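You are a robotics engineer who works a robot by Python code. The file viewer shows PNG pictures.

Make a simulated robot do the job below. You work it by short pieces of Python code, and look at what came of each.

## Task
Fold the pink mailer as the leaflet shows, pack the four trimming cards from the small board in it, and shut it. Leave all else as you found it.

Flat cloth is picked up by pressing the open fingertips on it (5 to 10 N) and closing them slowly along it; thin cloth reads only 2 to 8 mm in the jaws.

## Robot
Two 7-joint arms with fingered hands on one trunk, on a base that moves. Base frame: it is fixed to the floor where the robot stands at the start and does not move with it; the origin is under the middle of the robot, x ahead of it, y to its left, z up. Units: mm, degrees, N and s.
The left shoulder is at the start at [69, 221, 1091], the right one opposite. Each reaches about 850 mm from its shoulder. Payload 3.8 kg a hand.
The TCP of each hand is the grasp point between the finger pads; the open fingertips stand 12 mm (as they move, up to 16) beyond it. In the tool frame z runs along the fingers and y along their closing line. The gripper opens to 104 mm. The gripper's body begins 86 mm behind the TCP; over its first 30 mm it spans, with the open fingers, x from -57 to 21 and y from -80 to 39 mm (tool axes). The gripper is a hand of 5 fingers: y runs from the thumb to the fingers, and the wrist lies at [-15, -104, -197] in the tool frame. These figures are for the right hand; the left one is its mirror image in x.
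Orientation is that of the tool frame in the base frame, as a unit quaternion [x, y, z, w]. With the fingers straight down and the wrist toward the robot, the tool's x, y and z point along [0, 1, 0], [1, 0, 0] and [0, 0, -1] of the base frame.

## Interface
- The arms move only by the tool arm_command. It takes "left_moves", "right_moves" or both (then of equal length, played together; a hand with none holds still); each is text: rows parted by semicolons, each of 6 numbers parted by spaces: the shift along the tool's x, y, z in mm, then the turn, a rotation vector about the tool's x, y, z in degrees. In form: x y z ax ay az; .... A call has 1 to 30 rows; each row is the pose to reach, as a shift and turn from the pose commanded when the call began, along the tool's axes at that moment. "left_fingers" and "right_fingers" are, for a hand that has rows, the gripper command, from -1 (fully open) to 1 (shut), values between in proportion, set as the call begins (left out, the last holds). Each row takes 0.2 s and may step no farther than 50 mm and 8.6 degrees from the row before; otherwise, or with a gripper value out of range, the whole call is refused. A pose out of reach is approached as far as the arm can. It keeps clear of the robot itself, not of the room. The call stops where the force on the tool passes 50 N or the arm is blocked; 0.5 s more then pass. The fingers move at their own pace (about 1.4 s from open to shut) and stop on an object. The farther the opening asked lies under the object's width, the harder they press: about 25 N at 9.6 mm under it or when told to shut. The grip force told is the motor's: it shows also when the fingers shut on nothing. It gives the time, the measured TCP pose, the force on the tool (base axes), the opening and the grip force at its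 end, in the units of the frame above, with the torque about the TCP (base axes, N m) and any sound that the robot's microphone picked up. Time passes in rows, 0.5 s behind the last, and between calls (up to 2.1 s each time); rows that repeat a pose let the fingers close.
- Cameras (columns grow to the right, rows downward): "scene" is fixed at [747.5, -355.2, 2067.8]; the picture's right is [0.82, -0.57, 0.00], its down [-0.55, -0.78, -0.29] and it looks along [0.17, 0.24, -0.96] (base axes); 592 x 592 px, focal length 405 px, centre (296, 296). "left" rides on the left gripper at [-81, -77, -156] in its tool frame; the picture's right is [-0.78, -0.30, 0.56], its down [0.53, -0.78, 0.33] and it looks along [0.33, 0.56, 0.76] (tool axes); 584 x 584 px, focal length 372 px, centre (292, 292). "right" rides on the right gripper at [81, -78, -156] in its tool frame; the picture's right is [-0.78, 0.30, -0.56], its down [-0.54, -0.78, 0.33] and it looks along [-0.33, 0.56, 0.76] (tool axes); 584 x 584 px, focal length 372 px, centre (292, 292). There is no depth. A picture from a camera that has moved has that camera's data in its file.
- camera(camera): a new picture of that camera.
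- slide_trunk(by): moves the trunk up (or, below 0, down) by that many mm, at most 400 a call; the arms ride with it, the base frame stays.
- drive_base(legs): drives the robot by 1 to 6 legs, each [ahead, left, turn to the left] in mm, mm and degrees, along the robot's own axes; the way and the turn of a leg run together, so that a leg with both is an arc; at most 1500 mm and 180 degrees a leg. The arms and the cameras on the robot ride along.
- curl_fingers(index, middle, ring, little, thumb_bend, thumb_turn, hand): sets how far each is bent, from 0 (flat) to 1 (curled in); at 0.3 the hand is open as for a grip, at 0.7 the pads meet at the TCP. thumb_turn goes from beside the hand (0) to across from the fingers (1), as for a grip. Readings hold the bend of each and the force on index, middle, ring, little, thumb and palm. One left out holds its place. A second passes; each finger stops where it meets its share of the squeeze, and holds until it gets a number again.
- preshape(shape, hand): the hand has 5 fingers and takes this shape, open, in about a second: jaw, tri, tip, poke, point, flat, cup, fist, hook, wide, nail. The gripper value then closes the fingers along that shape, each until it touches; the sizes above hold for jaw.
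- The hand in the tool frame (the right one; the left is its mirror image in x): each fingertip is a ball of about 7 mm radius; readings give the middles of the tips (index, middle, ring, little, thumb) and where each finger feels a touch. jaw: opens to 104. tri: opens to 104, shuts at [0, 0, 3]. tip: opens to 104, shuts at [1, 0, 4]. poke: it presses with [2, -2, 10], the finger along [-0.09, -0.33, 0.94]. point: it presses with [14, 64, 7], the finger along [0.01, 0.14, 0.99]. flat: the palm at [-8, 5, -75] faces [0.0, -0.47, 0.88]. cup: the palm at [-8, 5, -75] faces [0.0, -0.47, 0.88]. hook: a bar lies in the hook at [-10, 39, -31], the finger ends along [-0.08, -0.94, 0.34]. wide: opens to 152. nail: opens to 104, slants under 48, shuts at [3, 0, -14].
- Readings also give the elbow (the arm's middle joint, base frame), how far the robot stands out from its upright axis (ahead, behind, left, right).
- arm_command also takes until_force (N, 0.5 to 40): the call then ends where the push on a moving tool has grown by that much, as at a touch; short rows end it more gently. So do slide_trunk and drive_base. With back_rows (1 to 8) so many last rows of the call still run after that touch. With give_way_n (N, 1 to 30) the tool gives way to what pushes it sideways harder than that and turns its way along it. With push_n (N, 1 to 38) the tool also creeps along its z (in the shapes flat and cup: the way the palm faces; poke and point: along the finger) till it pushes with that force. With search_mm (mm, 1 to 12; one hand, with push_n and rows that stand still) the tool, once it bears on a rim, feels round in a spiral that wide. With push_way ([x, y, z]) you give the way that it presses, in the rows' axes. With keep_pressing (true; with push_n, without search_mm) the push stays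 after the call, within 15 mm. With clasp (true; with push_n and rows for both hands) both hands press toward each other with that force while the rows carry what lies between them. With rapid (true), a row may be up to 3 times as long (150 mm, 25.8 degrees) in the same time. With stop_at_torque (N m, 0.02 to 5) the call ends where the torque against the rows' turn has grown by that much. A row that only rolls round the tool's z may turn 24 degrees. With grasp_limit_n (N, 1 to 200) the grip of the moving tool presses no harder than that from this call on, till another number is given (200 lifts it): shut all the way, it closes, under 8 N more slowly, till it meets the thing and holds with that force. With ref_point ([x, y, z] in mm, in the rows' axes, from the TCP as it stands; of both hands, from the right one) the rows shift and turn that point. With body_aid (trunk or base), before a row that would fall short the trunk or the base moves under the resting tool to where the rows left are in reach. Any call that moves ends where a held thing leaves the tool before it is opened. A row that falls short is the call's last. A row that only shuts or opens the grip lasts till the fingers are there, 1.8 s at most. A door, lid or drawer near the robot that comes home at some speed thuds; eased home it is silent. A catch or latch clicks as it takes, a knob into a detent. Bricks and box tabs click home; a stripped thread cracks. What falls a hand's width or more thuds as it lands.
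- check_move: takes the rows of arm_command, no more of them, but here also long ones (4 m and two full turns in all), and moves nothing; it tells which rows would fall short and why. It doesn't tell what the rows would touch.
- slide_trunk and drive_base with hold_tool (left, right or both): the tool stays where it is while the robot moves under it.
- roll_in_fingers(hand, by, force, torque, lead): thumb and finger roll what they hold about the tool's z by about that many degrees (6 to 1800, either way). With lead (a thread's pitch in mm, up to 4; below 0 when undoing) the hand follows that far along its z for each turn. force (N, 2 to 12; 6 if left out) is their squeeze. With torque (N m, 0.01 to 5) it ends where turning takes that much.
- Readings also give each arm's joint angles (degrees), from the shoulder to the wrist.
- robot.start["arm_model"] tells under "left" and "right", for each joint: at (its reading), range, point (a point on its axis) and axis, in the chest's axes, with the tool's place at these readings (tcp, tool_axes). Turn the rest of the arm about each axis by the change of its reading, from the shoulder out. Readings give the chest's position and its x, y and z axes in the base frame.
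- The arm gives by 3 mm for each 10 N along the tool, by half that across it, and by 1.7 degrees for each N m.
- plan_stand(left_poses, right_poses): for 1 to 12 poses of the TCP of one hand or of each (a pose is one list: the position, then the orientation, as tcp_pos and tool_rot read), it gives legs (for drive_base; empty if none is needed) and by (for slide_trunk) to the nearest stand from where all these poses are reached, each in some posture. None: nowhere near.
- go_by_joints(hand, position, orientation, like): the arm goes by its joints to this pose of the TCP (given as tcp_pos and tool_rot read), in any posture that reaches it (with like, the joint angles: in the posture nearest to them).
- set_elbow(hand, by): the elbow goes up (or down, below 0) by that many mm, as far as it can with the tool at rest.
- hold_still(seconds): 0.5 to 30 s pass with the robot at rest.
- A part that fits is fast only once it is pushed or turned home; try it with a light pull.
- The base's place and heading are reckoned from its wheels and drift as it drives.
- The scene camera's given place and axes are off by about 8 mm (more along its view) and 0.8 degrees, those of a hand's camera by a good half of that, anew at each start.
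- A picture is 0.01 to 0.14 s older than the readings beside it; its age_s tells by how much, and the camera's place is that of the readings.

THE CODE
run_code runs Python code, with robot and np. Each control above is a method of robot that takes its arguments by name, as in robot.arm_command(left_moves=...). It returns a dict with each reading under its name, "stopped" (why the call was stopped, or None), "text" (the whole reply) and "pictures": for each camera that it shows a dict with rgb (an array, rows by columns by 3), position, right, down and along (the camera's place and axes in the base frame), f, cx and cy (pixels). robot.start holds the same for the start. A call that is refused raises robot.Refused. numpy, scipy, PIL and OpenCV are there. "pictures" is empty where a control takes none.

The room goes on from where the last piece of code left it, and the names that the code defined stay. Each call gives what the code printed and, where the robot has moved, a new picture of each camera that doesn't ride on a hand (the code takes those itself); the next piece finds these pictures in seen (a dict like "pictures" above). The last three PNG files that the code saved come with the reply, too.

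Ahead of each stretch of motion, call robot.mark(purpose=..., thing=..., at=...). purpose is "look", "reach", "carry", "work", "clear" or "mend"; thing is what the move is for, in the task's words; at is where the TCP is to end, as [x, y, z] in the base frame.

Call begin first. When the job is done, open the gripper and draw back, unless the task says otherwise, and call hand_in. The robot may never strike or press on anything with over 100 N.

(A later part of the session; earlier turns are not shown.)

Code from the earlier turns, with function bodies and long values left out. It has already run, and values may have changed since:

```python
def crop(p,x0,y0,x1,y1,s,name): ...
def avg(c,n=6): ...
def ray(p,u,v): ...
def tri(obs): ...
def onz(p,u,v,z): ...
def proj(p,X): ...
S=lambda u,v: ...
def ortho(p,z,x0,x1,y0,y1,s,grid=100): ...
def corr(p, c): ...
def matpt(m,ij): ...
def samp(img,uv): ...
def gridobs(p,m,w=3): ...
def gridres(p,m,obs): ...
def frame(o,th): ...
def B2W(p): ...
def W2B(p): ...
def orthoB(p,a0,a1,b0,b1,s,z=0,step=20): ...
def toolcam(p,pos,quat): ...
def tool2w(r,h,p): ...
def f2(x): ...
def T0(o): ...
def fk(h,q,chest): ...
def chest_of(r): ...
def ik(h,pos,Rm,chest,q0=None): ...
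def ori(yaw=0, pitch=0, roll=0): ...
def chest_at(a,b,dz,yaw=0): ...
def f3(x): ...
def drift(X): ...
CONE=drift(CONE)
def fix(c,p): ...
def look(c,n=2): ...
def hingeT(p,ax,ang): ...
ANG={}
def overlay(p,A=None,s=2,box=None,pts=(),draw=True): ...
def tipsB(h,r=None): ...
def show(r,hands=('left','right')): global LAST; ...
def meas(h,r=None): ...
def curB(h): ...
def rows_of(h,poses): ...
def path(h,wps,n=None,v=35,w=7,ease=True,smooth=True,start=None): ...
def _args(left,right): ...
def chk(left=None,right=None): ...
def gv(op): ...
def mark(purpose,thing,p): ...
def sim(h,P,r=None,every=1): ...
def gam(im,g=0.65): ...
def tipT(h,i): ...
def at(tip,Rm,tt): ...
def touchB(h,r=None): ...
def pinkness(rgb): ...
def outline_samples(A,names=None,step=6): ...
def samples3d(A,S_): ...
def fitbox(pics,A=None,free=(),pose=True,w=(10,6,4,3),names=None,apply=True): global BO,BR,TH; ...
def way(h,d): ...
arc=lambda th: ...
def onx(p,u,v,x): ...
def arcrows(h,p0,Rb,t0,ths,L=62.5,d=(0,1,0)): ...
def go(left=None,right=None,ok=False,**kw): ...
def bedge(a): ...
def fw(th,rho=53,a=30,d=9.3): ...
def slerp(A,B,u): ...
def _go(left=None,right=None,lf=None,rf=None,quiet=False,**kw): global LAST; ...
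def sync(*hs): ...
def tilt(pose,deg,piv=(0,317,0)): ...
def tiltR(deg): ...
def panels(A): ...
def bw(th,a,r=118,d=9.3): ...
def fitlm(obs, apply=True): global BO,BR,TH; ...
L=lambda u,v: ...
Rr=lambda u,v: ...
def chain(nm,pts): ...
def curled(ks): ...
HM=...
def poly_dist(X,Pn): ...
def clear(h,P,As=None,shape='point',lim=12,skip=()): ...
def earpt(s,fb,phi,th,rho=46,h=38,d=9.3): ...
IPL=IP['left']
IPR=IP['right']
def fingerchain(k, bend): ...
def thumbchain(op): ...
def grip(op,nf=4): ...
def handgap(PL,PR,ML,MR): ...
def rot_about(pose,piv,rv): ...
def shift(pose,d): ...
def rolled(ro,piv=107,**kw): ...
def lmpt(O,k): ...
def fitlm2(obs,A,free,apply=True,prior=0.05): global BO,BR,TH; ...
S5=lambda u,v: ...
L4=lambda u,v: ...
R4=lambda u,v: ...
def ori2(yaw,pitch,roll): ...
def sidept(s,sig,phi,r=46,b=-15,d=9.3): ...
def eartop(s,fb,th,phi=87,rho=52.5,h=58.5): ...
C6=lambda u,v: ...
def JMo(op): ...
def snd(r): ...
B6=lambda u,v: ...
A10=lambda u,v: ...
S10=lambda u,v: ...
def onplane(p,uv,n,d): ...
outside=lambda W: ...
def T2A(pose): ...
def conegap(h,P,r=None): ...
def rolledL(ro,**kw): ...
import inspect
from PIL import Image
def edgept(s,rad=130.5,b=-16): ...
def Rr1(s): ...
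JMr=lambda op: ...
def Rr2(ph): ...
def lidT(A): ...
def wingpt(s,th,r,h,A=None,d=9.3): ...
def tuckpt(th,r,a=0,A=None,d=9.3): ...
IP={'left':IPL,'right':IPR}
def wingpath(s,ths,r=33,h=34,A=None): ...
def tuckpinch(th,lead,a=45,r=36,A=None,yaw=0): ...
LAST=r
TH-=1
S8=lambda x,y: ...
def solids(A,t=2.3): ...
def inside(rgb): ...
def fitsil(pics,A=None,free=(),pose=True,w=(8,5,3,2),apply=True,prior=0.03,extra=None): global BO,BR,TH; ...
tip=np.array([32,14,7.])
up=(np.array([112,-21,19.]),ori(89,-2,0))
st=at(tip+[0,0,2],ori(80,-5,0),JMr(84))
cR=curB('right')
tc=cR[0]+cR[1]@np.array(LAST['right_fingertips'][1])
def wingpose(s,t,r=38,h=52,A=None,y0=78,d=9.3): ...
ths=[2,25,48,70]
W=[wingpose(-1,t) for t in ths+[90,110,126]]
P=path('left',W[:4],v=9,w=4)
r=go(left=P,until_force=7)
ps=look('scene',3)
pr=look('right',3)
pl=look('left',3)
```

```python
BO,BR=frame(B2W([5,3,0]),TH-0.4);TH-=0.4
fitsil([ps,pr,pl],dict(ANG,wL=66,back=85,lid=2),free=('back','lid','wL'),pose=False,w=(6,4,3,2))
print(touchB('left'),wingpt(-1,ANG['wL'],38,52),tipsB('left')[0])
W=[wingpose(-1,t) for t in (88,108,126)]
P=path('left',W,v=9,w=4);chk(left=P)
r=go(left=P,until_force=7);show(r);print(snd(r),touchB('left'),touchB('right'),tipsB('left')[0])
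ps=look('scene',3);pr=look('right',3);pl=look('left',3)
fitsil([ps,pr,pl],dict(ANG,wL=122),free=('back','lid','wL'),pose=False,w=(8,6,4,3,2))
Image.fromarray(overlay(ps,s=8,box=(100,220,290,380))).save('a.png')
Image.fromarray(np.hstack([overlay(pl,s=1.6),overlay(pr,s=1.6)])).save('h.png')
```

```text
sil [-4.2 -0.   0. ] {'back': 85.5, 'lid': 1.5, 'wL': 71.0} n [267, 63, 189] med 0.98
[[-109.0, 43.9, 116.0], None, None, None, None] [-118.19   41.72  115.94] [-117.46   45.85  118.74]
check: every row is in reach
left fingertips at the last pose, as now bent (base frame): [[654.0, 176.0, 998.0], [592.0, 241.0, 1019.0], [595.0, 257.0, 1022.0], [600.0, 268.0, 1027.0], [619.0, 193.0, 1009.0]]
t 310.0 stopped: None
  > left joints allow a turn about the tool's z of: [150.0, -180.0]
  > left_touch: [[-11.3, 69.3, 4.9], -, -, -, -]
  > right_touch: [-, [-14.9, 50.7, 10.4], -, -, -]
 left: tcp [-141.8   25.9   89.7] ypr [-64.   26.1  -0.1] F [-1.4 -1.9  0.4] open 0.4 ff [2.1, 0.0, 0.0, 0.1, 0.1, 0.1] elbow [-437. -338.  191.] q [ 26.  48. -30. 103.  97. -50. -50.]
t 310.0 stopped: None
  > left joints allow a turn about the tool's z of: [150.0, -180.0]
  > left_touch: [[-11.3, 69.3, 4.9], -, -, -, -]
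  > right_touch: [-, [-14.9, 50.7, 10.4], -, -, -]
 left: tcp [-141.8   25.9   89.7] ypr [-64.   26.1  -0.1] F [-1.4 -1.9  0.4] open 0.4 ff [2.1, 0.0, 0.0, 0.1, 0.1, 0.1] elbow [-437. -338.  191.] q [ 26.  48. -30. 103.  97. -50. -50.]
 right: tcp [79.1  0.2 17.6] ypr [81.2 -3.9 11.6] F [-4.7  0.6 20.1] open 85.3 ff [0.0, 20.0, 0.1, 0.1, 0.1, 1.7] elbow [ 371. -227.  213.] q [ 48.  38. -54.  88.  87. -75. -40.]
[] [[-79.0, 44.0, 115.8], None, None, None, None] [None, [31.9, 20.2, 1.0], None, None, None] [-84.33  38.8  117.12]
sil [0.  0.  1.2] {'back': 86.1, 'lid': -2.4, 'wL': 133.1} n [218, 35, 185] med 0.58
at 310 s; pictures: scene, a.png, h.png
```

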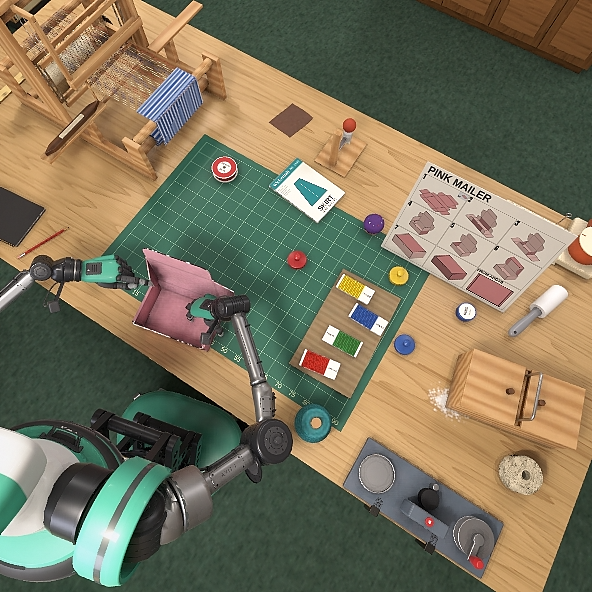

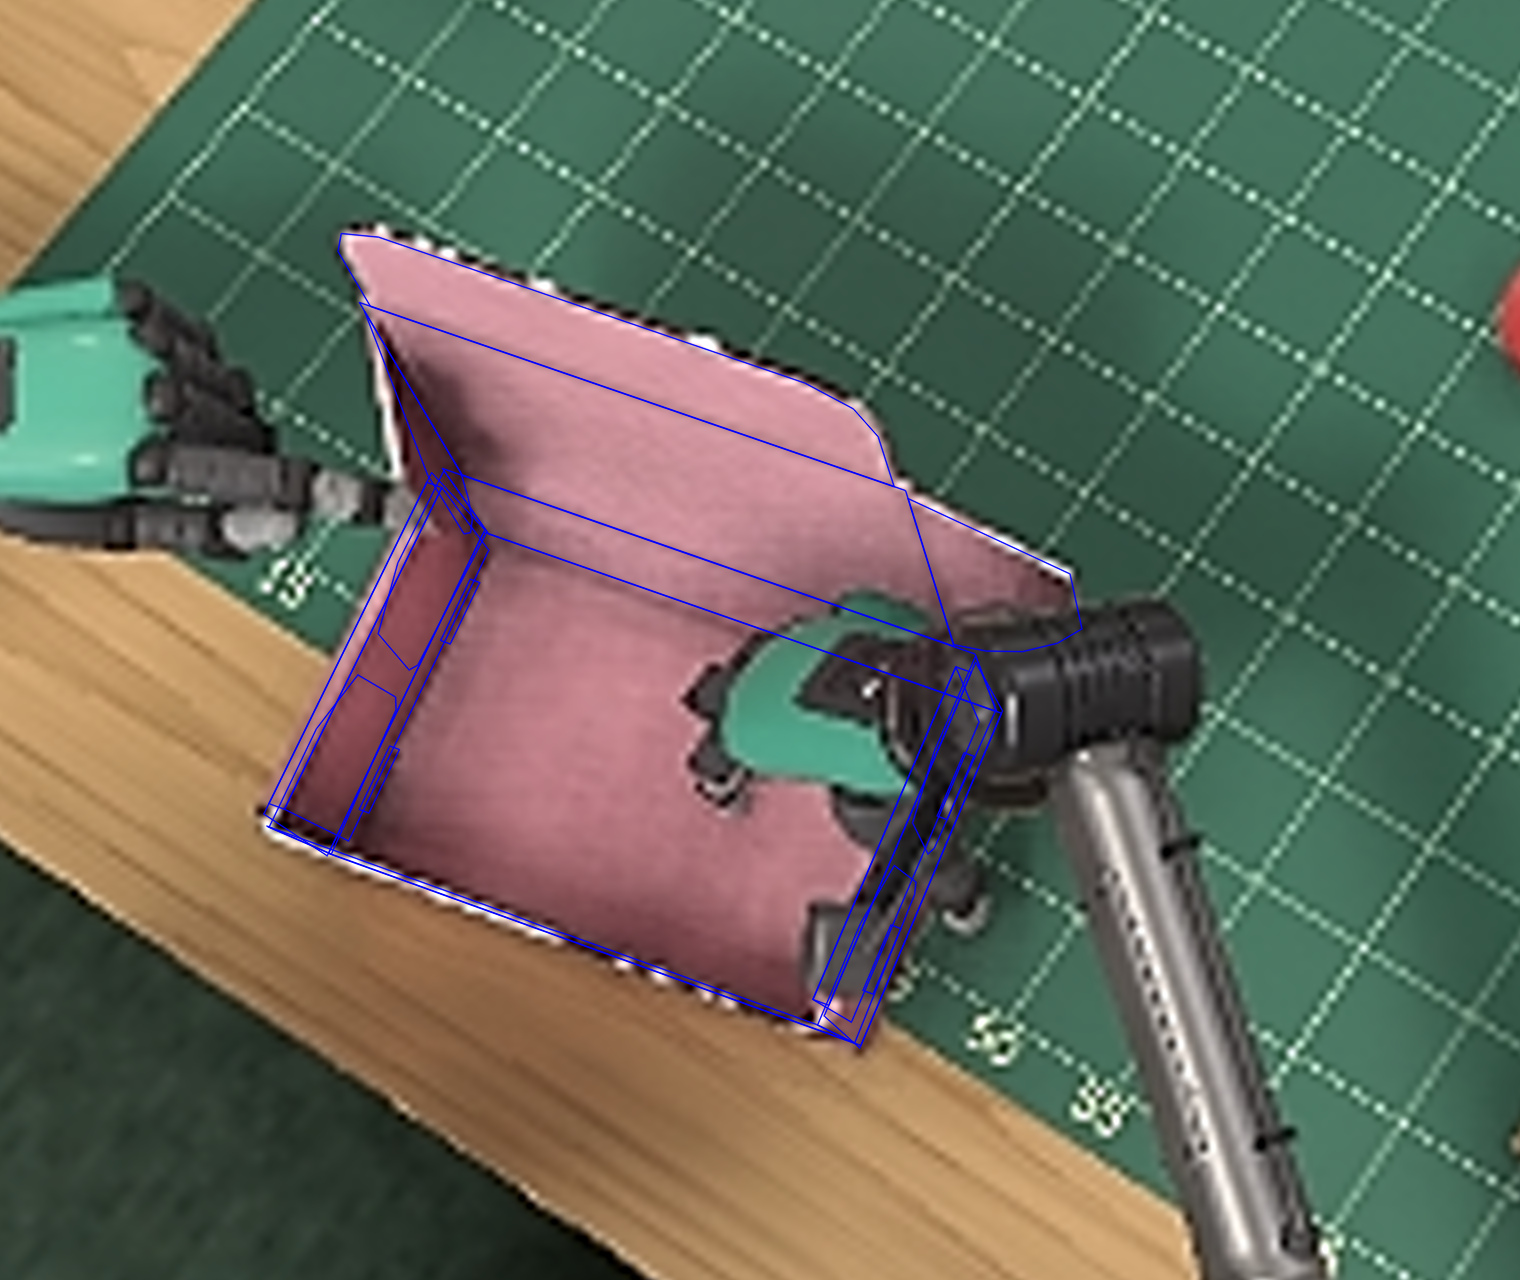

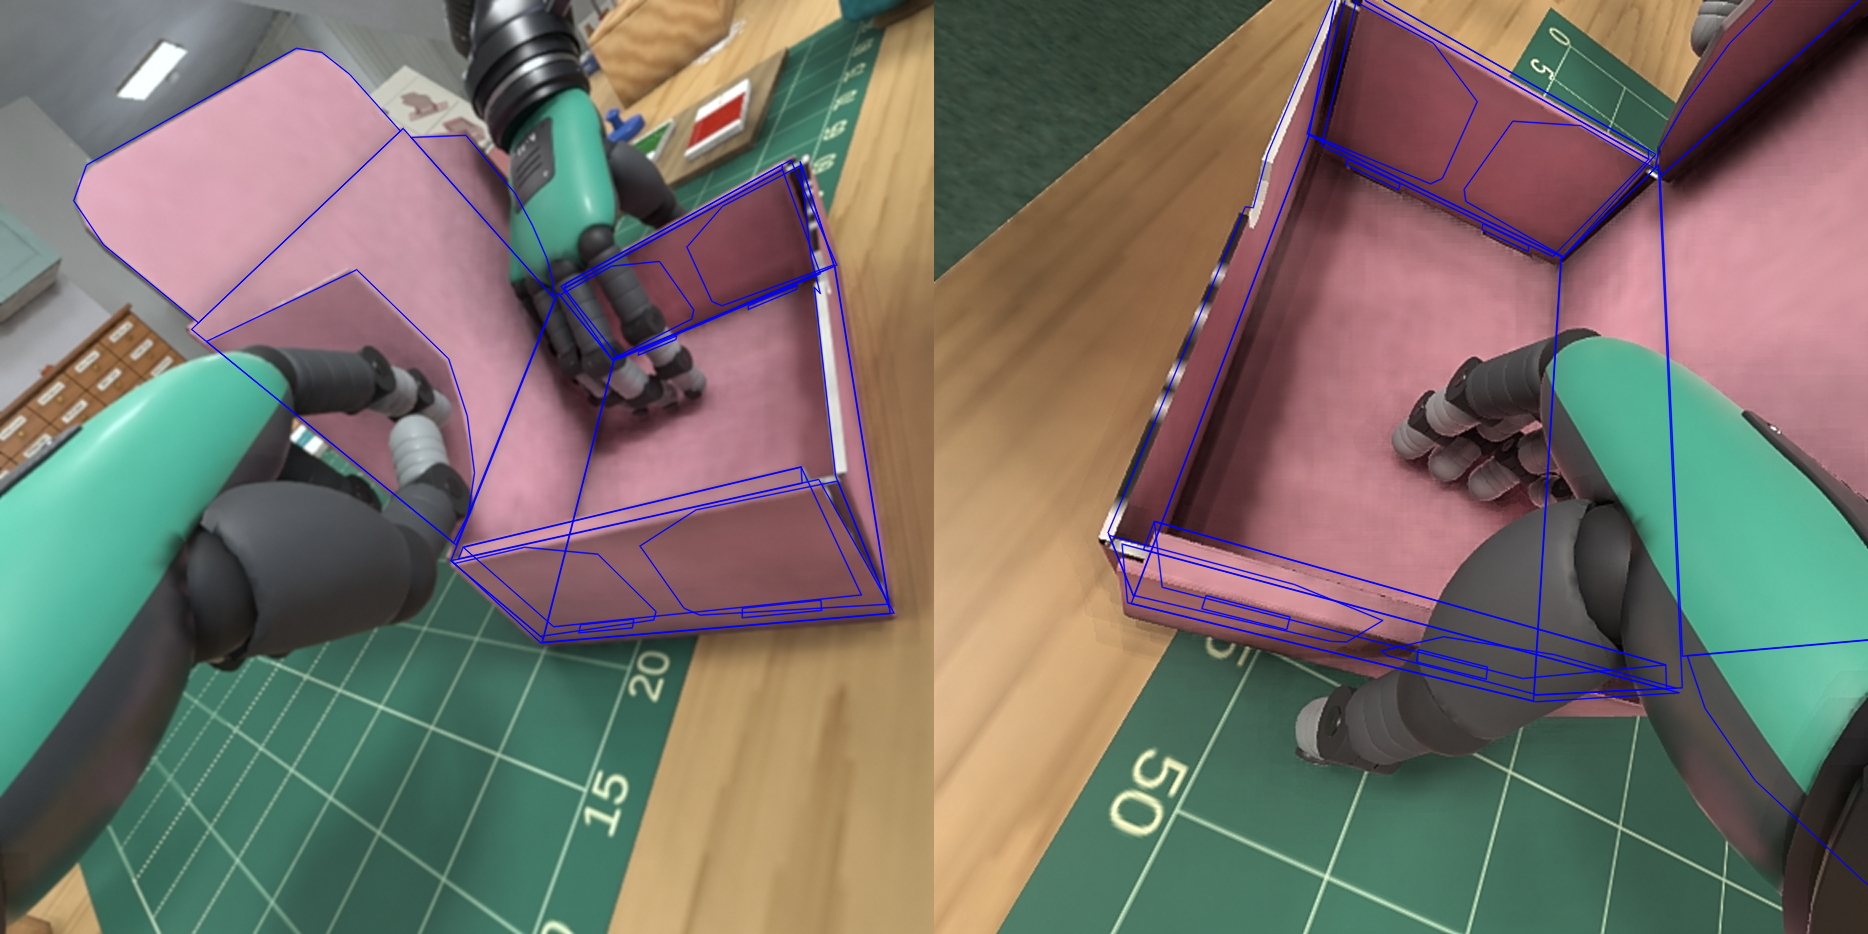

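```python
src=inspect.getsource(fitsil).replace("AA=dict(A,**dict(zip(free,x[3:])));o,Rm=frame(B2W([x[0],x[1],0]),TH+x[2])","AA=dict(A,**dict(zip(free,x[3:])));o,Rm=frame(B2W([x[0]*pose,x[1]*pose,0]),TH+x[2]*pose)").replace("x[:3]*(0.01 if pose else 100)","x[:3]*0.01")
SRC_fitsil=src;exec(src)
BO,BR=frame(B2W([2,0,0]),TH);ANG.update(wL=123,back=86,lid=-2)
Ab=dict(ANG,wL=65,back=86,lid=-1,wR=0)
def standL(lean,tip=(18,26,7.),yaw=-62,pitch=-6):
    return rot_about(at(tip,ori(yaw,pitch,0),IPL),tip,[-lean,0,0])
for tb in (24,28):
  for lean in (0,6,9,12):
    print(tb,lean,end=' ');clear('left',[standL(lean,(18,tb,7.))],Ab,'point',lim=16)
sim('left',[standL(0),standL(9)])
clear('left',[standL(9)],dict(Ab,wR=125,tuck=100),'point',lim=30)
```

```text
24 0 1 [-44.   7.  14.] low idxT 2 ['base:idxT 1', 'back:curl 1', 'lid:curl -2', 'wL:palm 3']
24 6 1 [-44.   8.  15.] low idxT 2 ['base:idxT 1', 'back:curl -6', 'lid:curl -11', 'wL:palm -8']
24 9 1 [-44.   9.  16.] low idxT 1 ['base:idxT 0', 'back:curl -10', 'lid:curl -12', 'wL:palm -12']
24 12 1 [-44.   9.  17.] low idxT 1 ['base:idxT 0', 'back:curl -11', 'lid:palm -16', 'tuck:palm 12', 'wL:palm -17']
28 0 1 [-44.  11.  14.] low idxT 2 ['base:idxT 1', 'back:curl -3', 'lid:curl -6', 'wL:palm 0']
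28 6 1 [-44.  12.  15.] low idxT 2 ['base:idxT 1', 'back:curl -9', 'lid:curl -12', 'wL:palm -9']
28 9 1 [-44.  13.  16.] low idxT 1 ['base:idxT 0', 'back:curl -11', 'lid:palm -16', 'wL:palm -14']
28 12 1 [-44.  13.  17.] low idxT 1 ['base:idxT 0', 'back:curl -11', 'lid:palm -18', 'tuck:palm 8', 'wL:palm -19']
1 [-44.   9.  14.] 0.0 [ 42.  27. -51.  97.  54. -72. -14.] elbow [-355. -247.  173.] d 457
2 [-44.  11.  16.] 0.0 [ 46.  23. -50.  88.  61. -78. -16.] elbow [-337. -230.  180.] d 487
1 [-44.  11.  16.] low idxT 1 ['base:idxT 0', 'back:curl -11', 'lid:palm -14', 'tuck:palm -20', 'wL:palm -13', 'tL:curl 29', 'iL:curl 29']
at 310 s; pictures: none, as the robot has not moved
```

```python
MP=HM['point'];print([(m[0],np.round(m[1]).tolist(),round(m[2])) for m in MP if m[0].startswith('curl')][::4])
MP2=[m for m in MP if not m[0].startswith('curl')]+sum([fingerchain(k,1) for k in (1,2,3)],[])
def gaps(h,pose,A,M,names):
    T=np.array([m[1] for m in M])*([1,1,1] if h=='right' else [-1,1,1]);rr=np.array([m[2] for m in M]);X=pose[0]+T@pose[1].T;O=panels(A);o={}
    for n in names:
        d=poly_dist(X,O[n])-rr-1;k=d.argmin();o[n]=(round(float(d[k])),M[k][0],int(X[k,2]))
    return o
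for yaw in (-45,-55,-65):
  for ta in (30,45):
    for pitch in (-6,-14):
      for lean in (8,14):
        # choose tip b so that the lid is just touched
        tb=10
        for it in range(3):
            ps_=standL(lean,(ta,tb,7.),yaw,pitch);T=np.array([m[1] for m in MP2])*[-1,1,1];X=ps_[0]+T@ps_[1].T;rr=np.array([m[2] for m in MP2])
            m=(X[:,2]>66)&(X[:,2]<190)&(abs(X[:,0])<97);tb+=(71.3+(X[m,2]-62)*np.tan(np.radians(5))-X[m,1]-rr[m]).min()
        ps_=standL(lean,(ta,tb,7.),yaw,pitch)
        print(yaw,ta,pitch,lean,round(tb),gaps('left',ps_,dict(Ab,wR=125),MP2,('lid','back','wL','wR')))
```

```text
[('curl', [-10.0, 26.0, -72.0], 12), ('curl', [-9.0, 21.0, -40.0], 10), ('curl', [-7.0, -3.0, -35.0], 9), ('curl', [-28.0, 25.0, -67.0], 12), ('curl', [-27.0, 20.0, -35.0], 10), ('curl', [-24.0, -6.0, -47.0], 8), ('curl', [-45.0, 24.0, -66.0], 11), ('curl', [-43.0, 12.0, -43.0], 10), ('curlT', [-37.0, -9.0, -63.0], 7)]
-45 30 -6 8 29 {'lid': (-1, 'f3', 87), 'back': (7, 'f3', 66), 'wL': (23, 'palm', 180), 'wR': (54, 'idx', 49)}
-45 30 -6 14 21 {'lid': (-1, 'f3', 83), 'back': (7, 'f3', 70), 'wL': (19, 'palm', 182), 'wR': (55, 'idx', 48)}
-45 30 -14 8 21 {'lid': (-1, 'f3', 89), 'back': (9, 'f3', 69), 'wL': (36, 'palm', 185), 'wR': (47, 'palm', 102)}
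-45 30 -14 14 12 {'lid': (-1, 'f3', 84), 'back': (9, 'f3', 72), 'wL': (31, 'palm', 192), 'wR': (47, 'palm', 102)}
-45 45 -6 8 29 {'lid': (-1, 'f3', 87), 'back': (7, 'f3', 66), 'wL': (35, 'palm', 187), 'wR': (42, 'idx', 55)}
-45 45 -6 14 21 {'lid': (-1, 'f3', 83), 'back': (7, 'f3', 70), 'wL': (31, 'palm', 189), 'wR': (43, 'palm', 99)}
-45 45 -14 8 21 {'lid': (-1, 'f3', 89), 'back': (9, 'f3', 69), 'wL': (48, 'palm', 192), 'wR': (34, 'palm', 102)}
-45 45 -14 14 12 {'lid': (-1, 'f3', 84), 'back': (9, 'f3', 72), 'wL': (43, 'palm', 198), 'wR': (33, 'palm', 102)}
-55 30 -6 8 19 {'lid': (-1, 'f3', 85), 'back': (6, 'f3', 71), 'wL': (12, 'palm', 184), 'wR': (57, 'idx', 49)}
-55 30 -6 14 10 {'lid': (-1, 'f3', 80), 'back': (6, 'f3', 67), 'wL': (7, 'palm', 184), 'wR': (59, 'idx', 54)}
-55 30 -14 8 12 {'lid': (-1, 'f3', 88), 'back': (8, 'f3', 68), 'wL': (28, 'palm', 189), 'wR': (51, 'palm', 101)}
-55 30 -14 14 3 {'lid': (-1, 'f3', 82), 'back': (7, 'f3', 70), 'wL': (22, 'palm', 194), 'wR': (50, 'palm', 100)}
-55 45 -6 8 19 {'lid': (-1, 'f3', 85), 'back': (6, 'f3', 71), 'wL': (24, 'palm', 190), 'wR': (46, 'idx', 49)}
-55 45 -6 14 10 {'lid': (-1, 'f3', 80), 'back': (6, 'f3', 67), 'wL': (18, 'palm', 190), 'wR': (48, 'idx', 66)}
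-55 45 -14 8 12 {'lid': (-1, 'f3', 88), 'back': (8, 'f3', 68), 'wL': (40, 'palm', 196), 'wR': (37, 'palm', 101)}
-55 45 -14 14 3 {'lid': (-1, 'f3', 82), 'back': (7, 'f3', 70), 'wL': (34, 'palm', 201), 'wR': (37, 'palm', 100)}
-65 30 -6 8 9 {'lid': (-1, 'f3', 84), 'back': (5, 'f3', 70), 'wL': (2, 'palm', 187), 'wR': (61, 'idx', 49)}
-65 30 -6 14 1 {'lid': (-1, 'f3', 78), 'back': (4, 'f3', 71), 'wL': (-4, 'palm', 185), 'wR': (63, 'idx', 59)}
-65 30 -14 8 4 {'lid': (-1, 'f3', 87), 'back': (7, 'f3', 67), 'wL': (21, 'palm', 194), 'wR': (53, 'palm', 101)}
-65 30 -14 14 -5 {'lid': (-1, 'f3', 80), 'back': (6, 'f3', 74), 'wL': (15, 'palm', 197), 'wR': (53, 'palm', 99)}
-65 45 -6 8 9 {'lid': (-1, 'f3', 84), 'back': (5, 'f3', 70), 'wL': (13, 'palm', 193), 'wR': (50, 'idx', 60)}
-65 45 -6 14 1 {'lid': (-1, 'f3', 78), 'back': (4, 'f3', 71), 'wL': (7, 'palm', 191), 'wR': (51, 'palm', 96)}
-65 45 -14 8 4 {'lid': (-1, 'f3', 87), 'back': (7, 'f3', 67), 'wL': (33, 'palm', 200), 'wR': (40, 'palm', 101)}
-65 45 -14 14 -5 {'lid': (-1, 'f3', 80), 'back': (6, 'f3', 74), 'wL': (26, 'palm', 203), 'wR': (40, 'palm', 99)}
at 310 s; pictures: none, as the robot has not moved
```

```python
HM['point2']=MP2
Rl=curB('left')[1]
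PA=path('left',[at((-103,33,116),Rl,IPL),at((-120,22,115),Rl,IPL),at((-122,2,113),ori(-62,22,0),IPL),at((-108,-18,110),ori(-60,16,0),IPL)],v=14,w=5)
As=dict(ANG,wL=65);clear('left',PA[-3:],As,'point2',lim=14)
stL=standL(5,(35,19,7.),-50,-12)
PB=path('left',[at((-60,-30,108),ori(-54,2,0),IPL),at((-10,-14,84),ori(-50,-10,0),IPL)],v=20,w=6,start=PA[-1])
mR=(W2B(meas('right')[0]),curB('right')[1])
PR=path('right',[(mR[0]+[1,-5,14],ori(81,-4,5)),(np.array([92,-12,72.]),ori(80,0,0)),(np.array([150,-14,98.]),ori(78,16,0)),(np.array([205,0,92.]),ori(76,28,0))],v=28,w=7)
n=max(len(PB),len(PR));PB=path('left',[at((-60,-30,108),ori(-54,2,0),IPL),at((-10,-14,84),ori(-50,-10,0),IPL)],n=n,start=PA[-1]);print(n)
clear('left',PB,As,'point2',lim=14);clear('right',PR,As,grip(84),lim=10);handgap(PB,PR,MP2,grip(84));conegap('right',PR[::2]+PR[-1:]);chk(right=PR)
```

```text
1 [-180.  -18.   90.] low th 102 []
2 [-175.  -28.   91.] low th 104 []
3 [-168.  -36.   93.] low th 105 []
9
1 [-161.  -42.   97.] low idxT 107 []
2 [-152.  -47.  100.] low idxT 108 []
3 [-142.  -52.  103.] low idxT 108 []
4 [-130.  -54.  105.] low idxT 106 []
5 [-118.  -55.  106.] low idxT 103 []
6 [-104.  -54.  105.] low idxT 98 []
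7 [-91. -51. 102.] low idxT 92 []
8 [-79. -47.  99.] low idxT 85 []
9 [-67. -43.  95.] low idxT 78 []
1 [78. -4. 21.] low f1T 3 ['base:f1T 2', 'back:f3 5', 'lid:f3 5', 'efR:th 9', 'sR:th 3', 'tR:th 3', 'iR:th 9']
2 [78. -7. 35.] low f1T 19 ['sR:th 8', 'tR:th 8']
3 [ 85. -10.  58.] low f1T 45 []
4 [ 97. -12.  77.] low thT 65 []
5 [120. -14.  91.] low thT 73 []
6 [146. -14.  98.] low thT 75 []
7 [167. -12.  98.] low thT 71 []
8 [187.  -7.  96.] low thT 66 []
9 [205.  -0.  92.] low thT 59 []
hands: ['idxT-f0 123', 'idxT-f0 109', 'idxT-f0 100', 'idxT-f0 101', 'idxT-f0 114', 'idxT-f0T 126', 'idx-f0T 136', 'idx-f0T 145', 'idx-f0T 153']
cone gap [58, 61, 75, 60, 27, 27]
check: every row is in reach
right fingertips at the last pose, as now bent (base frame): [[766.0, -49.0, 989.0], [782.0, -42.0, 989.0], [797.0, -38.0, 992.0], [815.0, -38.0, 1006.0], [804.0, -128.0, 943.0]]
at 310 s; pictures: scene
```

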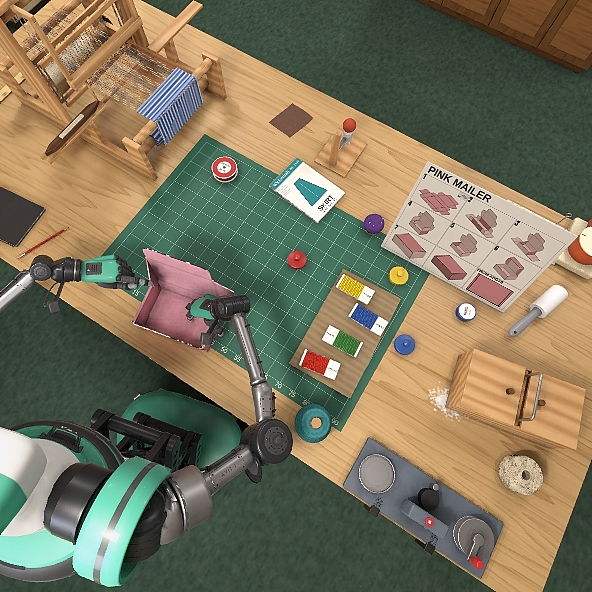

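```python
print(W2B(CONE).round())
def wingpose(s,t,r=38,h=52,A=None,y0=78,d=9.3,p0=36,p1=26,y1=64):
    hd='right' if s>0 else 'left'
    Rm=ori(s*np.interp(t,[0,125],[y0,y1]),np.interp(t,[0,125],[p0,p1]),0)
    return at(wingpt(s,t,r,h,A,d),Rm,IP[hd])
for kw in (dict(),dict(p0=24,p1=16),dict(p0=24,p1=16,y0=84,y1=76)):
    W=[wingpose(1,t,**kw) for t in (-20,0,30,60,90,125)];W=[shift(W[0],[38,-18,0])]+W
    conegap('right',PR[3:]+W);sim('right',PR[3:]+W,every=3)
```

```text
[ 458. -156.  155.]
cone gap [68, 75, 72, 61, 46, 28, 12, 32, 24, 16, 23, 38, 55]
1 [ 97. -12.  77.] 0.0 [ 44.  51. -47. 106.  87. -68. -40.] elbow [ 412. -275.  234.] d 420
4 [167. -12.  98.] 0.0 [ 26.  63. -30. 104. 114. -60. -64.] elbow [ 453. -340.  248.] d 431
7 [220.  84.  75.] 0.0 [ 39.  44. -29.  61. 124. -79. -90.] elbow [ 390. -269.  210.] d 566
10 [189.  66.  80.] 0.0 [ 32.  48. -28.  77. 123. -67. -82.] elbow [ 408. -299.  206.] d 522
13 [140.  29.  90.] 0.0 [ 25.  59. -31. 104. 109. -44. -56.] elbow [ 443. -338.  230.] d 430
cone gap [68, 75, 72, 61, 46, 28, 31, 41, 37, 38, 48, 61, 72]
1 [ 97. -12.  77.] 0.0 [ 44.  51. -47. 106.  87. -68. -40.] elbow [ 412. -275.  234.] d 420
4 [167. -12.  98.] 0.0 [ 26.  63. -30. 104. 114. -60. -64.] elbow [ 453. -340.  248.] d 431
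7 [227.  83.  86.] 0.0 [ 43.  48. -33.  68. 115. -76. -80.] elbow [ 404. -268.  229.] d 546
10 [195.  64.  92.] 0.0 [ 38.  52. -33.  83. 113. -67. -70.] elbow [ 419. -291.  228.] d 506
13 [144.  27. 101.] 0.0 [ 34.  60. -37. 106.  97. -51. -42.] elbow [ 443. -318.  245.] d 422
cone gap [68, 75, 72, 61, 46, 28, 38, 52, 45, 40, 44, 52, 59]
1 [ 97. -12.  77.] 0.0 [ 44.  51. -47. 106.  87. -68. -40.] elbow [ 412. -275.  234.] d 420
4 [167. -12.  98.] 0.0 [ 26.  63. -30. 104. 114. -60. -64.] elbow [ 453. -340.  248.] d 431
7 [226.  89.  86.] 0.0 [ 49.  43. -35.  59. 114. -84. -85.] elbow [ 386. -243.  235.] d 569
10 [194.  72.  92.] 0.0 [ 44.  47. -35.  73. 113. -77. -77.] elbow [ 400. -264.  229.] d 534
13 [145.  40. 101.] 0.0 [ 40.  53. -38.  94. 104. -64. -57.] elbow [ 420. -288.  233.] d 466
at 310 s; pictures: none, as the robot has not moved
```

```python
KR=dict(p0=25,p1=17,y0=84,y1=74)
mark('clear','left lid wing of the pink mailer',PA[-1][0])
r=go(left=PA)
mR=(W2B(meas('right')[0]),curB('right')[1]);print(curB('right')[0],mR[0])
PR=path('right',[(mR[0]+[1,-5,16],ori(81,-4,5)),(np.array([92,-12,76.]),ori(80,0,0)),(np.array([150,-10,104.]),ori(80,12,0)),(np.array([212,14,100.]),ori(82,22,0))],n=9)
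PB=path('left',[at((-60,-30,108),ori(-54,2,0),IPL),at((-10,-14,84),ori(-50,-10,0),IPL)],n=9)
clear('right',PR[4:],dict(ANG,wL=65),grip(84),lim=12);conegap('right',PR);chk(left=PB,right=PR)
mark('reach','right lid wing of the pink mailer',wingpose(1,-16,**KR)[0])
r=go(left=PB,right=PR)
r=robot.preshape(shape='point',hand='right');LAST=r
ps=look('scene',3);pr=look('right',3);pl=look('left',3)
fitsil([ps,pr,pl],dict(ANG,wL=65,lid=2),free=('back','lid','wL','wR','front'),w=(8,6,4,3,2))
Image.fromarray(overlay(ps,s=8,box=(100,220,290,380))).save('a.png')
Image.fromarray(np.hstack([overlay(pl,s=1.6),overlay(pr,s=1.6)])).save('h.png')
```

```text
t 312.7 stopped: None
  > left joints allow a turn about the tool's z of: [170.0, -110.0]
  > right_touch: [-, [-15.8, 50.3, 12.5], -, -, -]
 left: tcp [-167.3  -34.1   93.2] ypr [-60.2  16.1   0.1] F [-0.7 -0.5 -0.6] open 96.0 ff [0.0, 0.1, 0.0, 0.0, 0.1, 0.1] elbow [-494. -368.  235.] q [ 18.  63. -27. 121.  86. -47. -30.]
[80.67 -1.69 11.48] [75.3 -2.6 18.8]
1 [122. -11.  97.] low thT 80 []
2 [149. -10. 104.] low thT 83 []
3 [172.  -5. 104.] low thT 80 []
4 [193.   4. 103.] low thT 76 []
5 [212.  14. 100.] low thT 71 []
cone gap [57, 57, 59, 66, 74, 75, 65, 53, 41]
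check: every row is in reach
left fingertips at the last pose, as now bent (base frame): [[654.0, 85.0, 967.0], [603.0, 124.0, 1035.0], [605.0, 139.0, 1040.0], [609.0, 150.0, 1045.0], [626.0, 88.0, 998.0]]
right fingertips at the last pose, as now bent (base frame): [[777.0, -47.0, 992.0], [792.0, -39.0, 992.0], [807.0, -33.0, 996.0], [823.0, -30.0, 1009.0], [824.0, -126.0, 955.0]]
  ( left re-synced, off by [ 1.5  3.5 -0.1] )
  ( right re-synced, off by [ 4.4 -1.  -5.6] )
t 315.0 stopped: None
  > left joints allow a turn about the tool's z of: [180.0, -60.0]
  > right joints allow a turn about the tool's z of: [50.0, -120.0]
 left: tcp [-65.3 -39.3  94.8] ypr [-50.1 -10.1   0.2] F [ 1.   0.2 -0.7] open 96.0 ff [0.0, 0.0, 0.0, 0.1, 0.0, 0.1] elbow [-389. -244.  199.] q [ 46.  34. -50. 117.  53. -86.  10.]
 right: tcp [216.4  13.   94.4] ypr [82.2 22.5 -0.1] F [ 0.8  0.3 -0.8] open 85.2 ff [0.1, 0.0, 0.0, 0.1, 0.0, 0.0] elbow [ 447. -322.  244.] q [ 31.  60. -31.  89. 121. -71. -77.]
sil [ 1.7 -0.8 -0.4] {'back': 85.2, 'lid': 0.7, 'wL': 58.2, 'wR': 2.5, 'front': 87.0} n [281, 255, 162] med 0.61
at 317 s; pictures: scene, a.png, h.png
```

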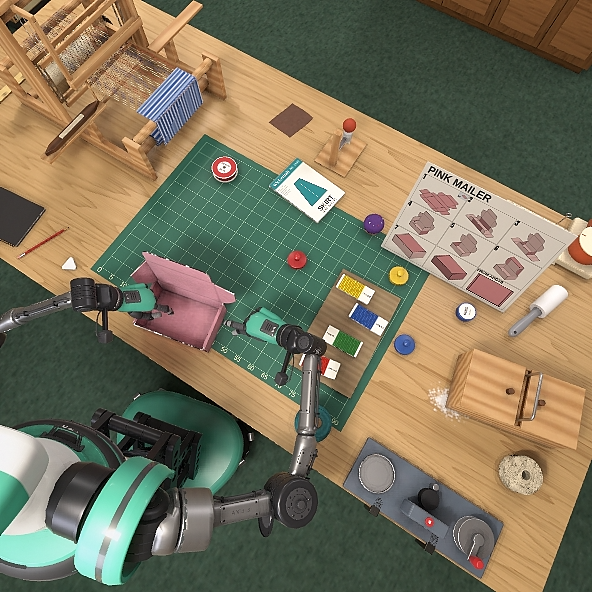

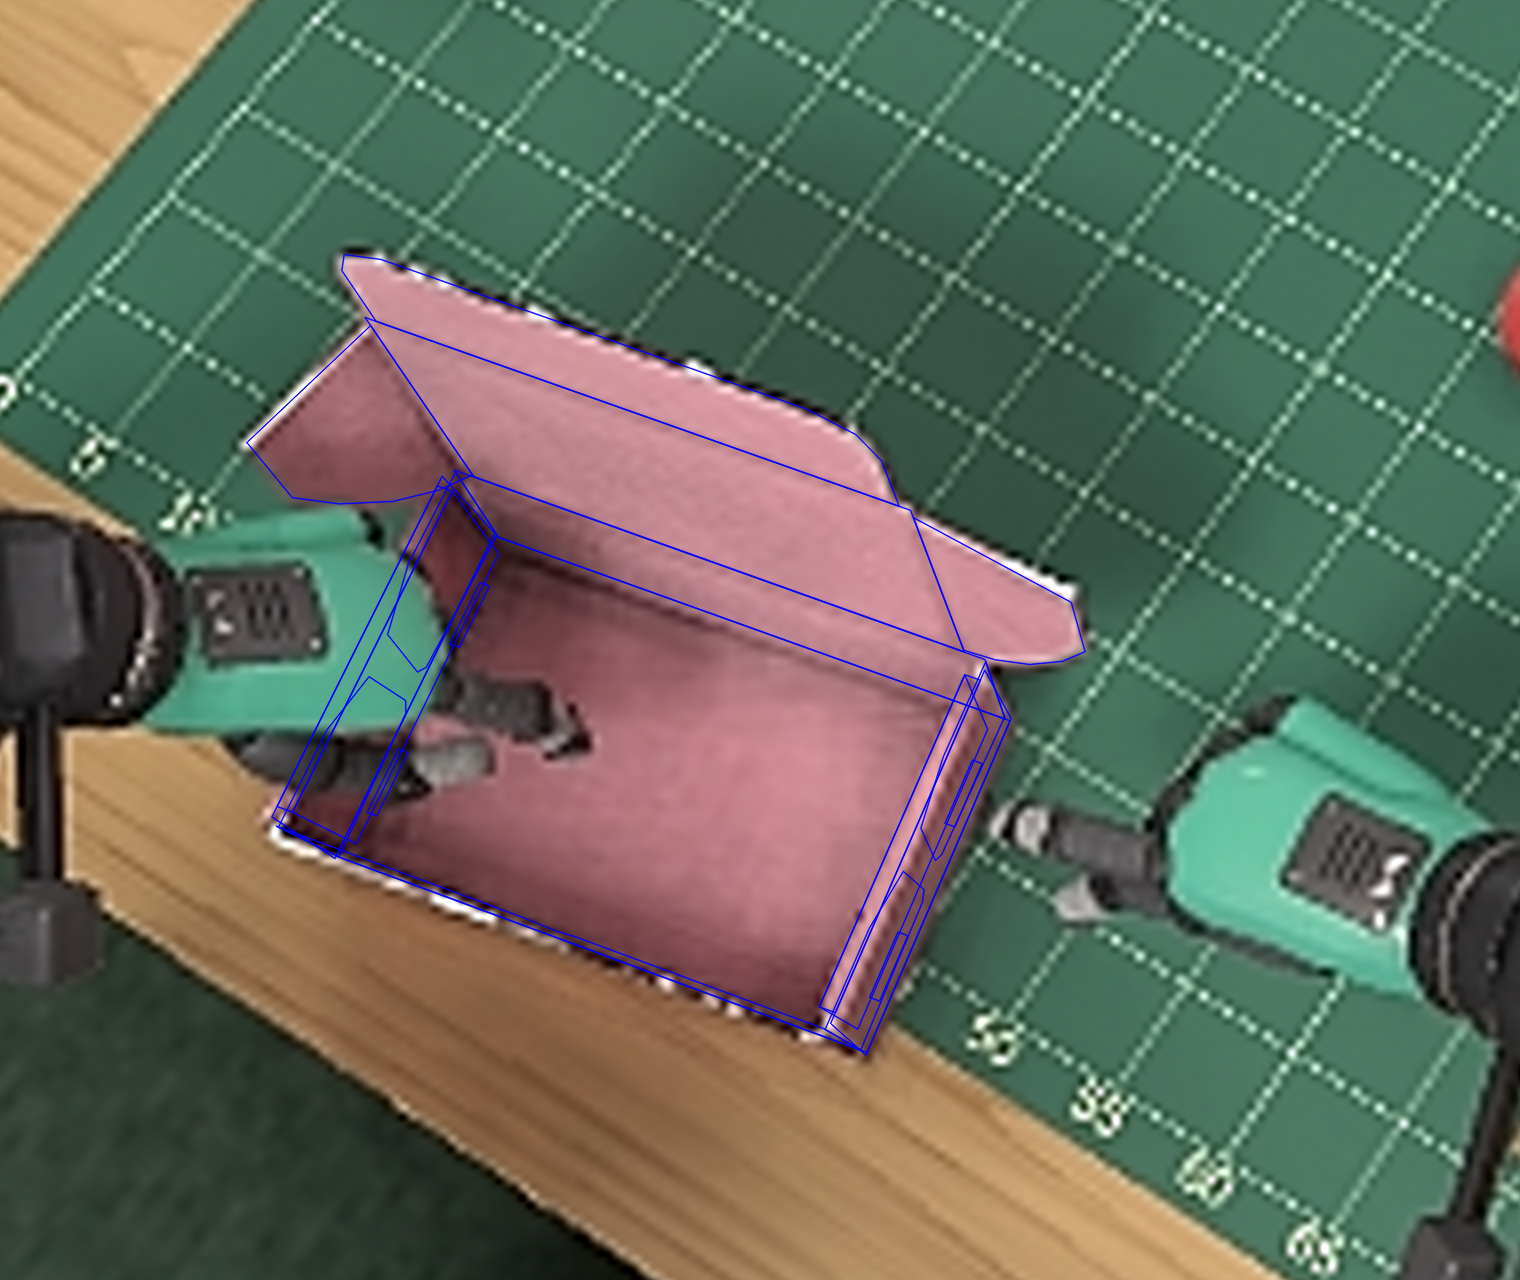

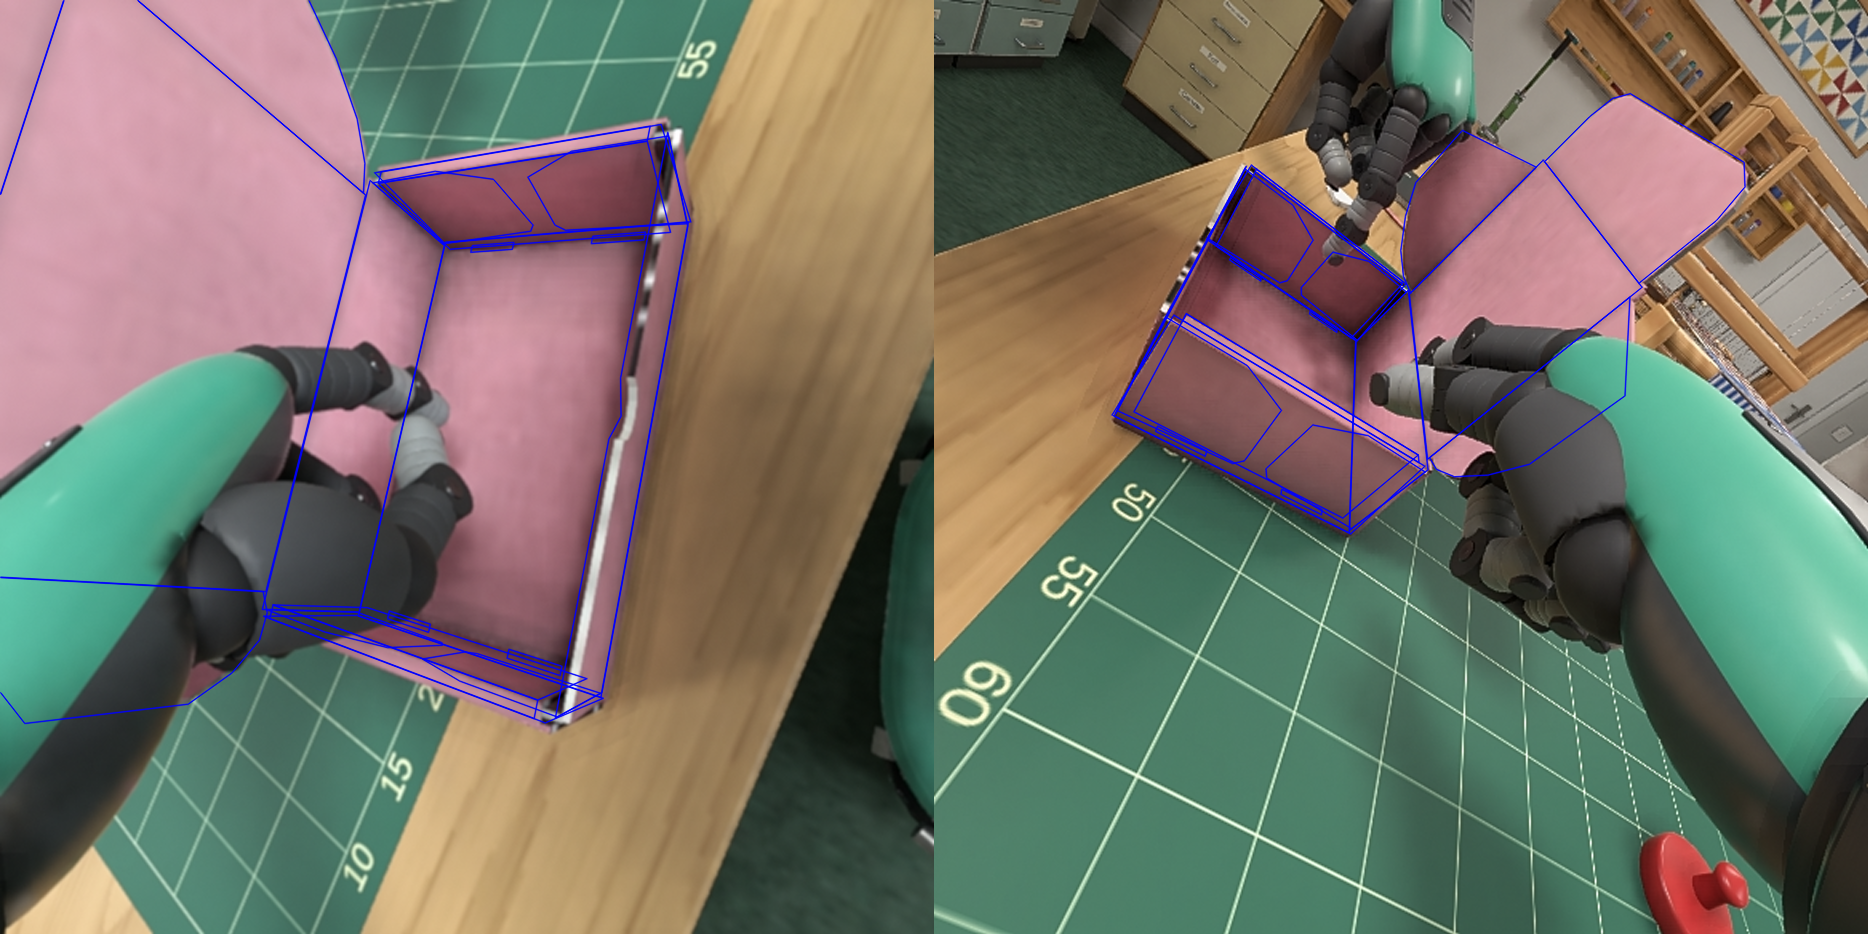

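```python
stL=standL(8,(35,17.5,7.),-50,-12)
print(gaps('left',stL,ANG,MP2,('lid','back','wL','front','iL')))
PL=path('left',[standL(4,(22,2,52.),-50,-12),shift(stL,[0,-1,14]),shift(stL,[0,0,1])],v=16)
R0w=wingpose(1,0,**KR)[1]
PR=path('right',[at((172,50,116),R0w,IPR),at((168,86,115),R0w,IPR),at((150,96,114),R0w,IPR),wingpose(1,-15,**KR)],n=max(9,len(PL)))
PL=path('left',[standL(4,(22,2,52.),-50,-12),shift(stL,[0,-1,14]),shift(stL,[0,0,1])],n=len(PR))
clear('left',PL,ANG,'point2',lim=10);clear('right',PR,ANG,'point2',lim=14);conegap('right',PR);chk(left=PL,right=PR)
print(tipsB('right').round())
```

```text
{'lid': (0, 'f3', 88), 'back': (10, 'f3', 74), 'wL': (37, 'palm', 188), 'front': (33, 'th', 72), 'iL': (52, 'f3', 67)}
1 [-59. -37.  90.] low idxT 73 []
2 [-51. -34.  85.] low idxT 66 []
3 [-44. -31.  78.] low idxT 59 []
4 [-37. -27.  70.] low idxT 49 []
5 [-30. -22.  61.] low idxT 40 []
6 [-25. -16.  52.] low idxT 30 []
7 [-22. -11.  42.] low idxT 20 ['lid:f3 4']
8 [-22.  -9.  34.] low idxT 11 ['base:idxT 10', 'lid:f3 1']
9 [-22.  -9.  25.] low idxT 2 ['base:idxT 1', 'back:f3 10', 'lid:f3 0']
1 [221.  26.  93.] low th 105 []
2 [226.  37.  91.] low th 103 []
3 [230.  50.  90.] low th 102 []
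4 [230.  66.  89.] low th 101 []
5 [229.  83.  89.] low th 101 ['wR:idxT 10']
6 [226.  96.  88.] low th 100 ['wR:idxT 12']
7 [213. 104.  88.] low th 100 ['wR:idx 13']
8 [201. 104.  87.] low th 99 ['wR:idx 11']
9 [190. 103.  86.] low th 98 ['wR:idx 7']
cone gap [32, 28, 27, 28, 32, 37, 42, 43, 44]
check: every row is in reach
left fingertips at the last pose, as now bent (base frame): [[702.0, 63.0, 891.0], [661.0, 107.0, 963.0], [664.0, 123.0, 967.0], [669.0, 134.0, 970.0], [679.0, 69.0, 926.0]]
right fingertips at the last pose, as now bent (base frame): [[820.0, 31.0, 999.0], [885.0, -37.0, 1016.0], [900.0, -33.0, 1017.0], [910.0, -29.0, 1020.0], [827.0, -7.0, 1007.0]]
[[151.   7. 124.]
 [243.  20. 145.]
 [249.  34. 145.]
 [251.  45. 148.]
 [185.  -9. 133.]]
at 317 s; pictures: scene
```

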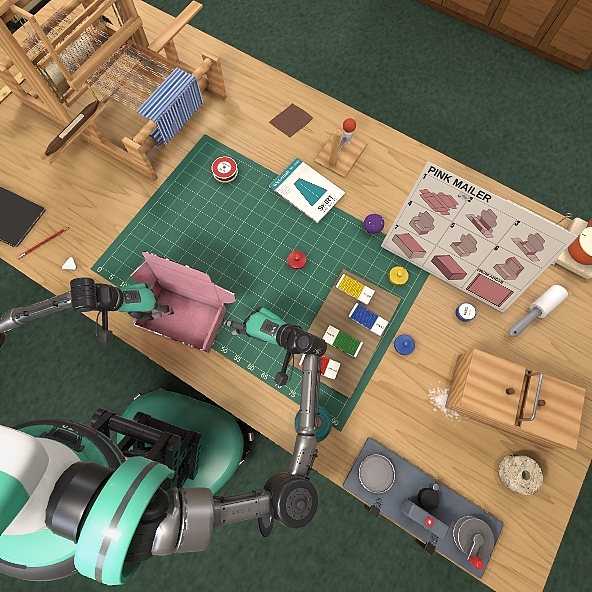

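```python
r=go(left=PL,right=PR)
c=curB('left')
r=go(left=[shift(c,[0,0,-3]),shift(c,[0,0,-6])]+[shift(c,[0,0,-6])]*2,push_n=17,push_way=way('left',[0,0,-1]),keep_pressing=True)
print(touchB('left'),tipsB('right')[0],touchB('right'))
ps=look('scene',3);pr=look('right',3);pl=look('left',3)
fitsil([ps,pr,pl],free=('back','lid','wL','wR','front'),w=(5,4,3,2))
print(gaps('left',(W2B(meas('left')[0]),BR.T@meas('left')[1]),ANG,MP2,('lid','back')))
Image.fromarray(overlay(ps,s=8,box=(100,220,290,380))).save('a.png')
Image.fromarray(np.hstack([overlay(pl,s=1.6),overlay(pr,s=1.6)])).save('h.png')
```

```text
( left re-synced, off by [-1.8 -3.5  0.6] )
t 319.5 stopped: None
  > left joints allow a turn about the tool's z of: [90.0, -150.0]
  > right joints allow a turn about the tool's z of: [250.0, -40.0]
 left: tcp [-23.3 -12.4  25.5] ypr [-51.8 -17.2  -6.5] F [ 0.7 -0.5  0.3] open 96.0 ff [0.0, 0.0, 0.0, 0.0, 0.0, 0.1] elbow [-325. -219.  185.] q [ 48.  21. -56.  94.  54. -83.   5.]
 right: tcp [189.1 102.1  84.5] ypr [84.  24.9  0.2] F [-0.   0.1  0. ] open 0.0 ff [0.1, 0.0, 0.0, 0.0, 0.0, 0.0] elbow [ 381. -228.  227.] q [ 49.  40. -36.  61. 113. -81. -82.]
t 320.8 stopped: None
  > left joints allow a turn about the tool's z of: [90.0, -150.0]
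  > left_mean force: [-3.39, 2.95, 18.41]
  > left_touch: [[-10.3, 67.0, 6.0], -, -, -, -]
  > right_mean force: [-0.09, -0.38, 0.08]
 left: tcp [-22.  -11.3  21.5] ypr [-51.6 -14.8  -6.5] F [-5.2 -1.2 18.2] open 0.0 ff [18.3, 0.0, 0.1, 0.0, 0.1, 0.0] elbow [-328. -226.  182.] q [ 47.  22. -55.  94.  53. -81.   4.]
[[34.6, 19.7, -0.3], None, None, None, None] [128.41  94.38 112.85] None
sil [ 0.  -2.   0.3] {'back': 85.5, 'lid': 0.4, 'wL': 65.3, 'wR': 1.6, 'front': 86.8} n [221, 167, 77] med 0.5
{'lid': (1, 'f3', 87), 'back': (10, 'f3', 73)}
at 321 s; pictures: scene, a.png, h.png
```

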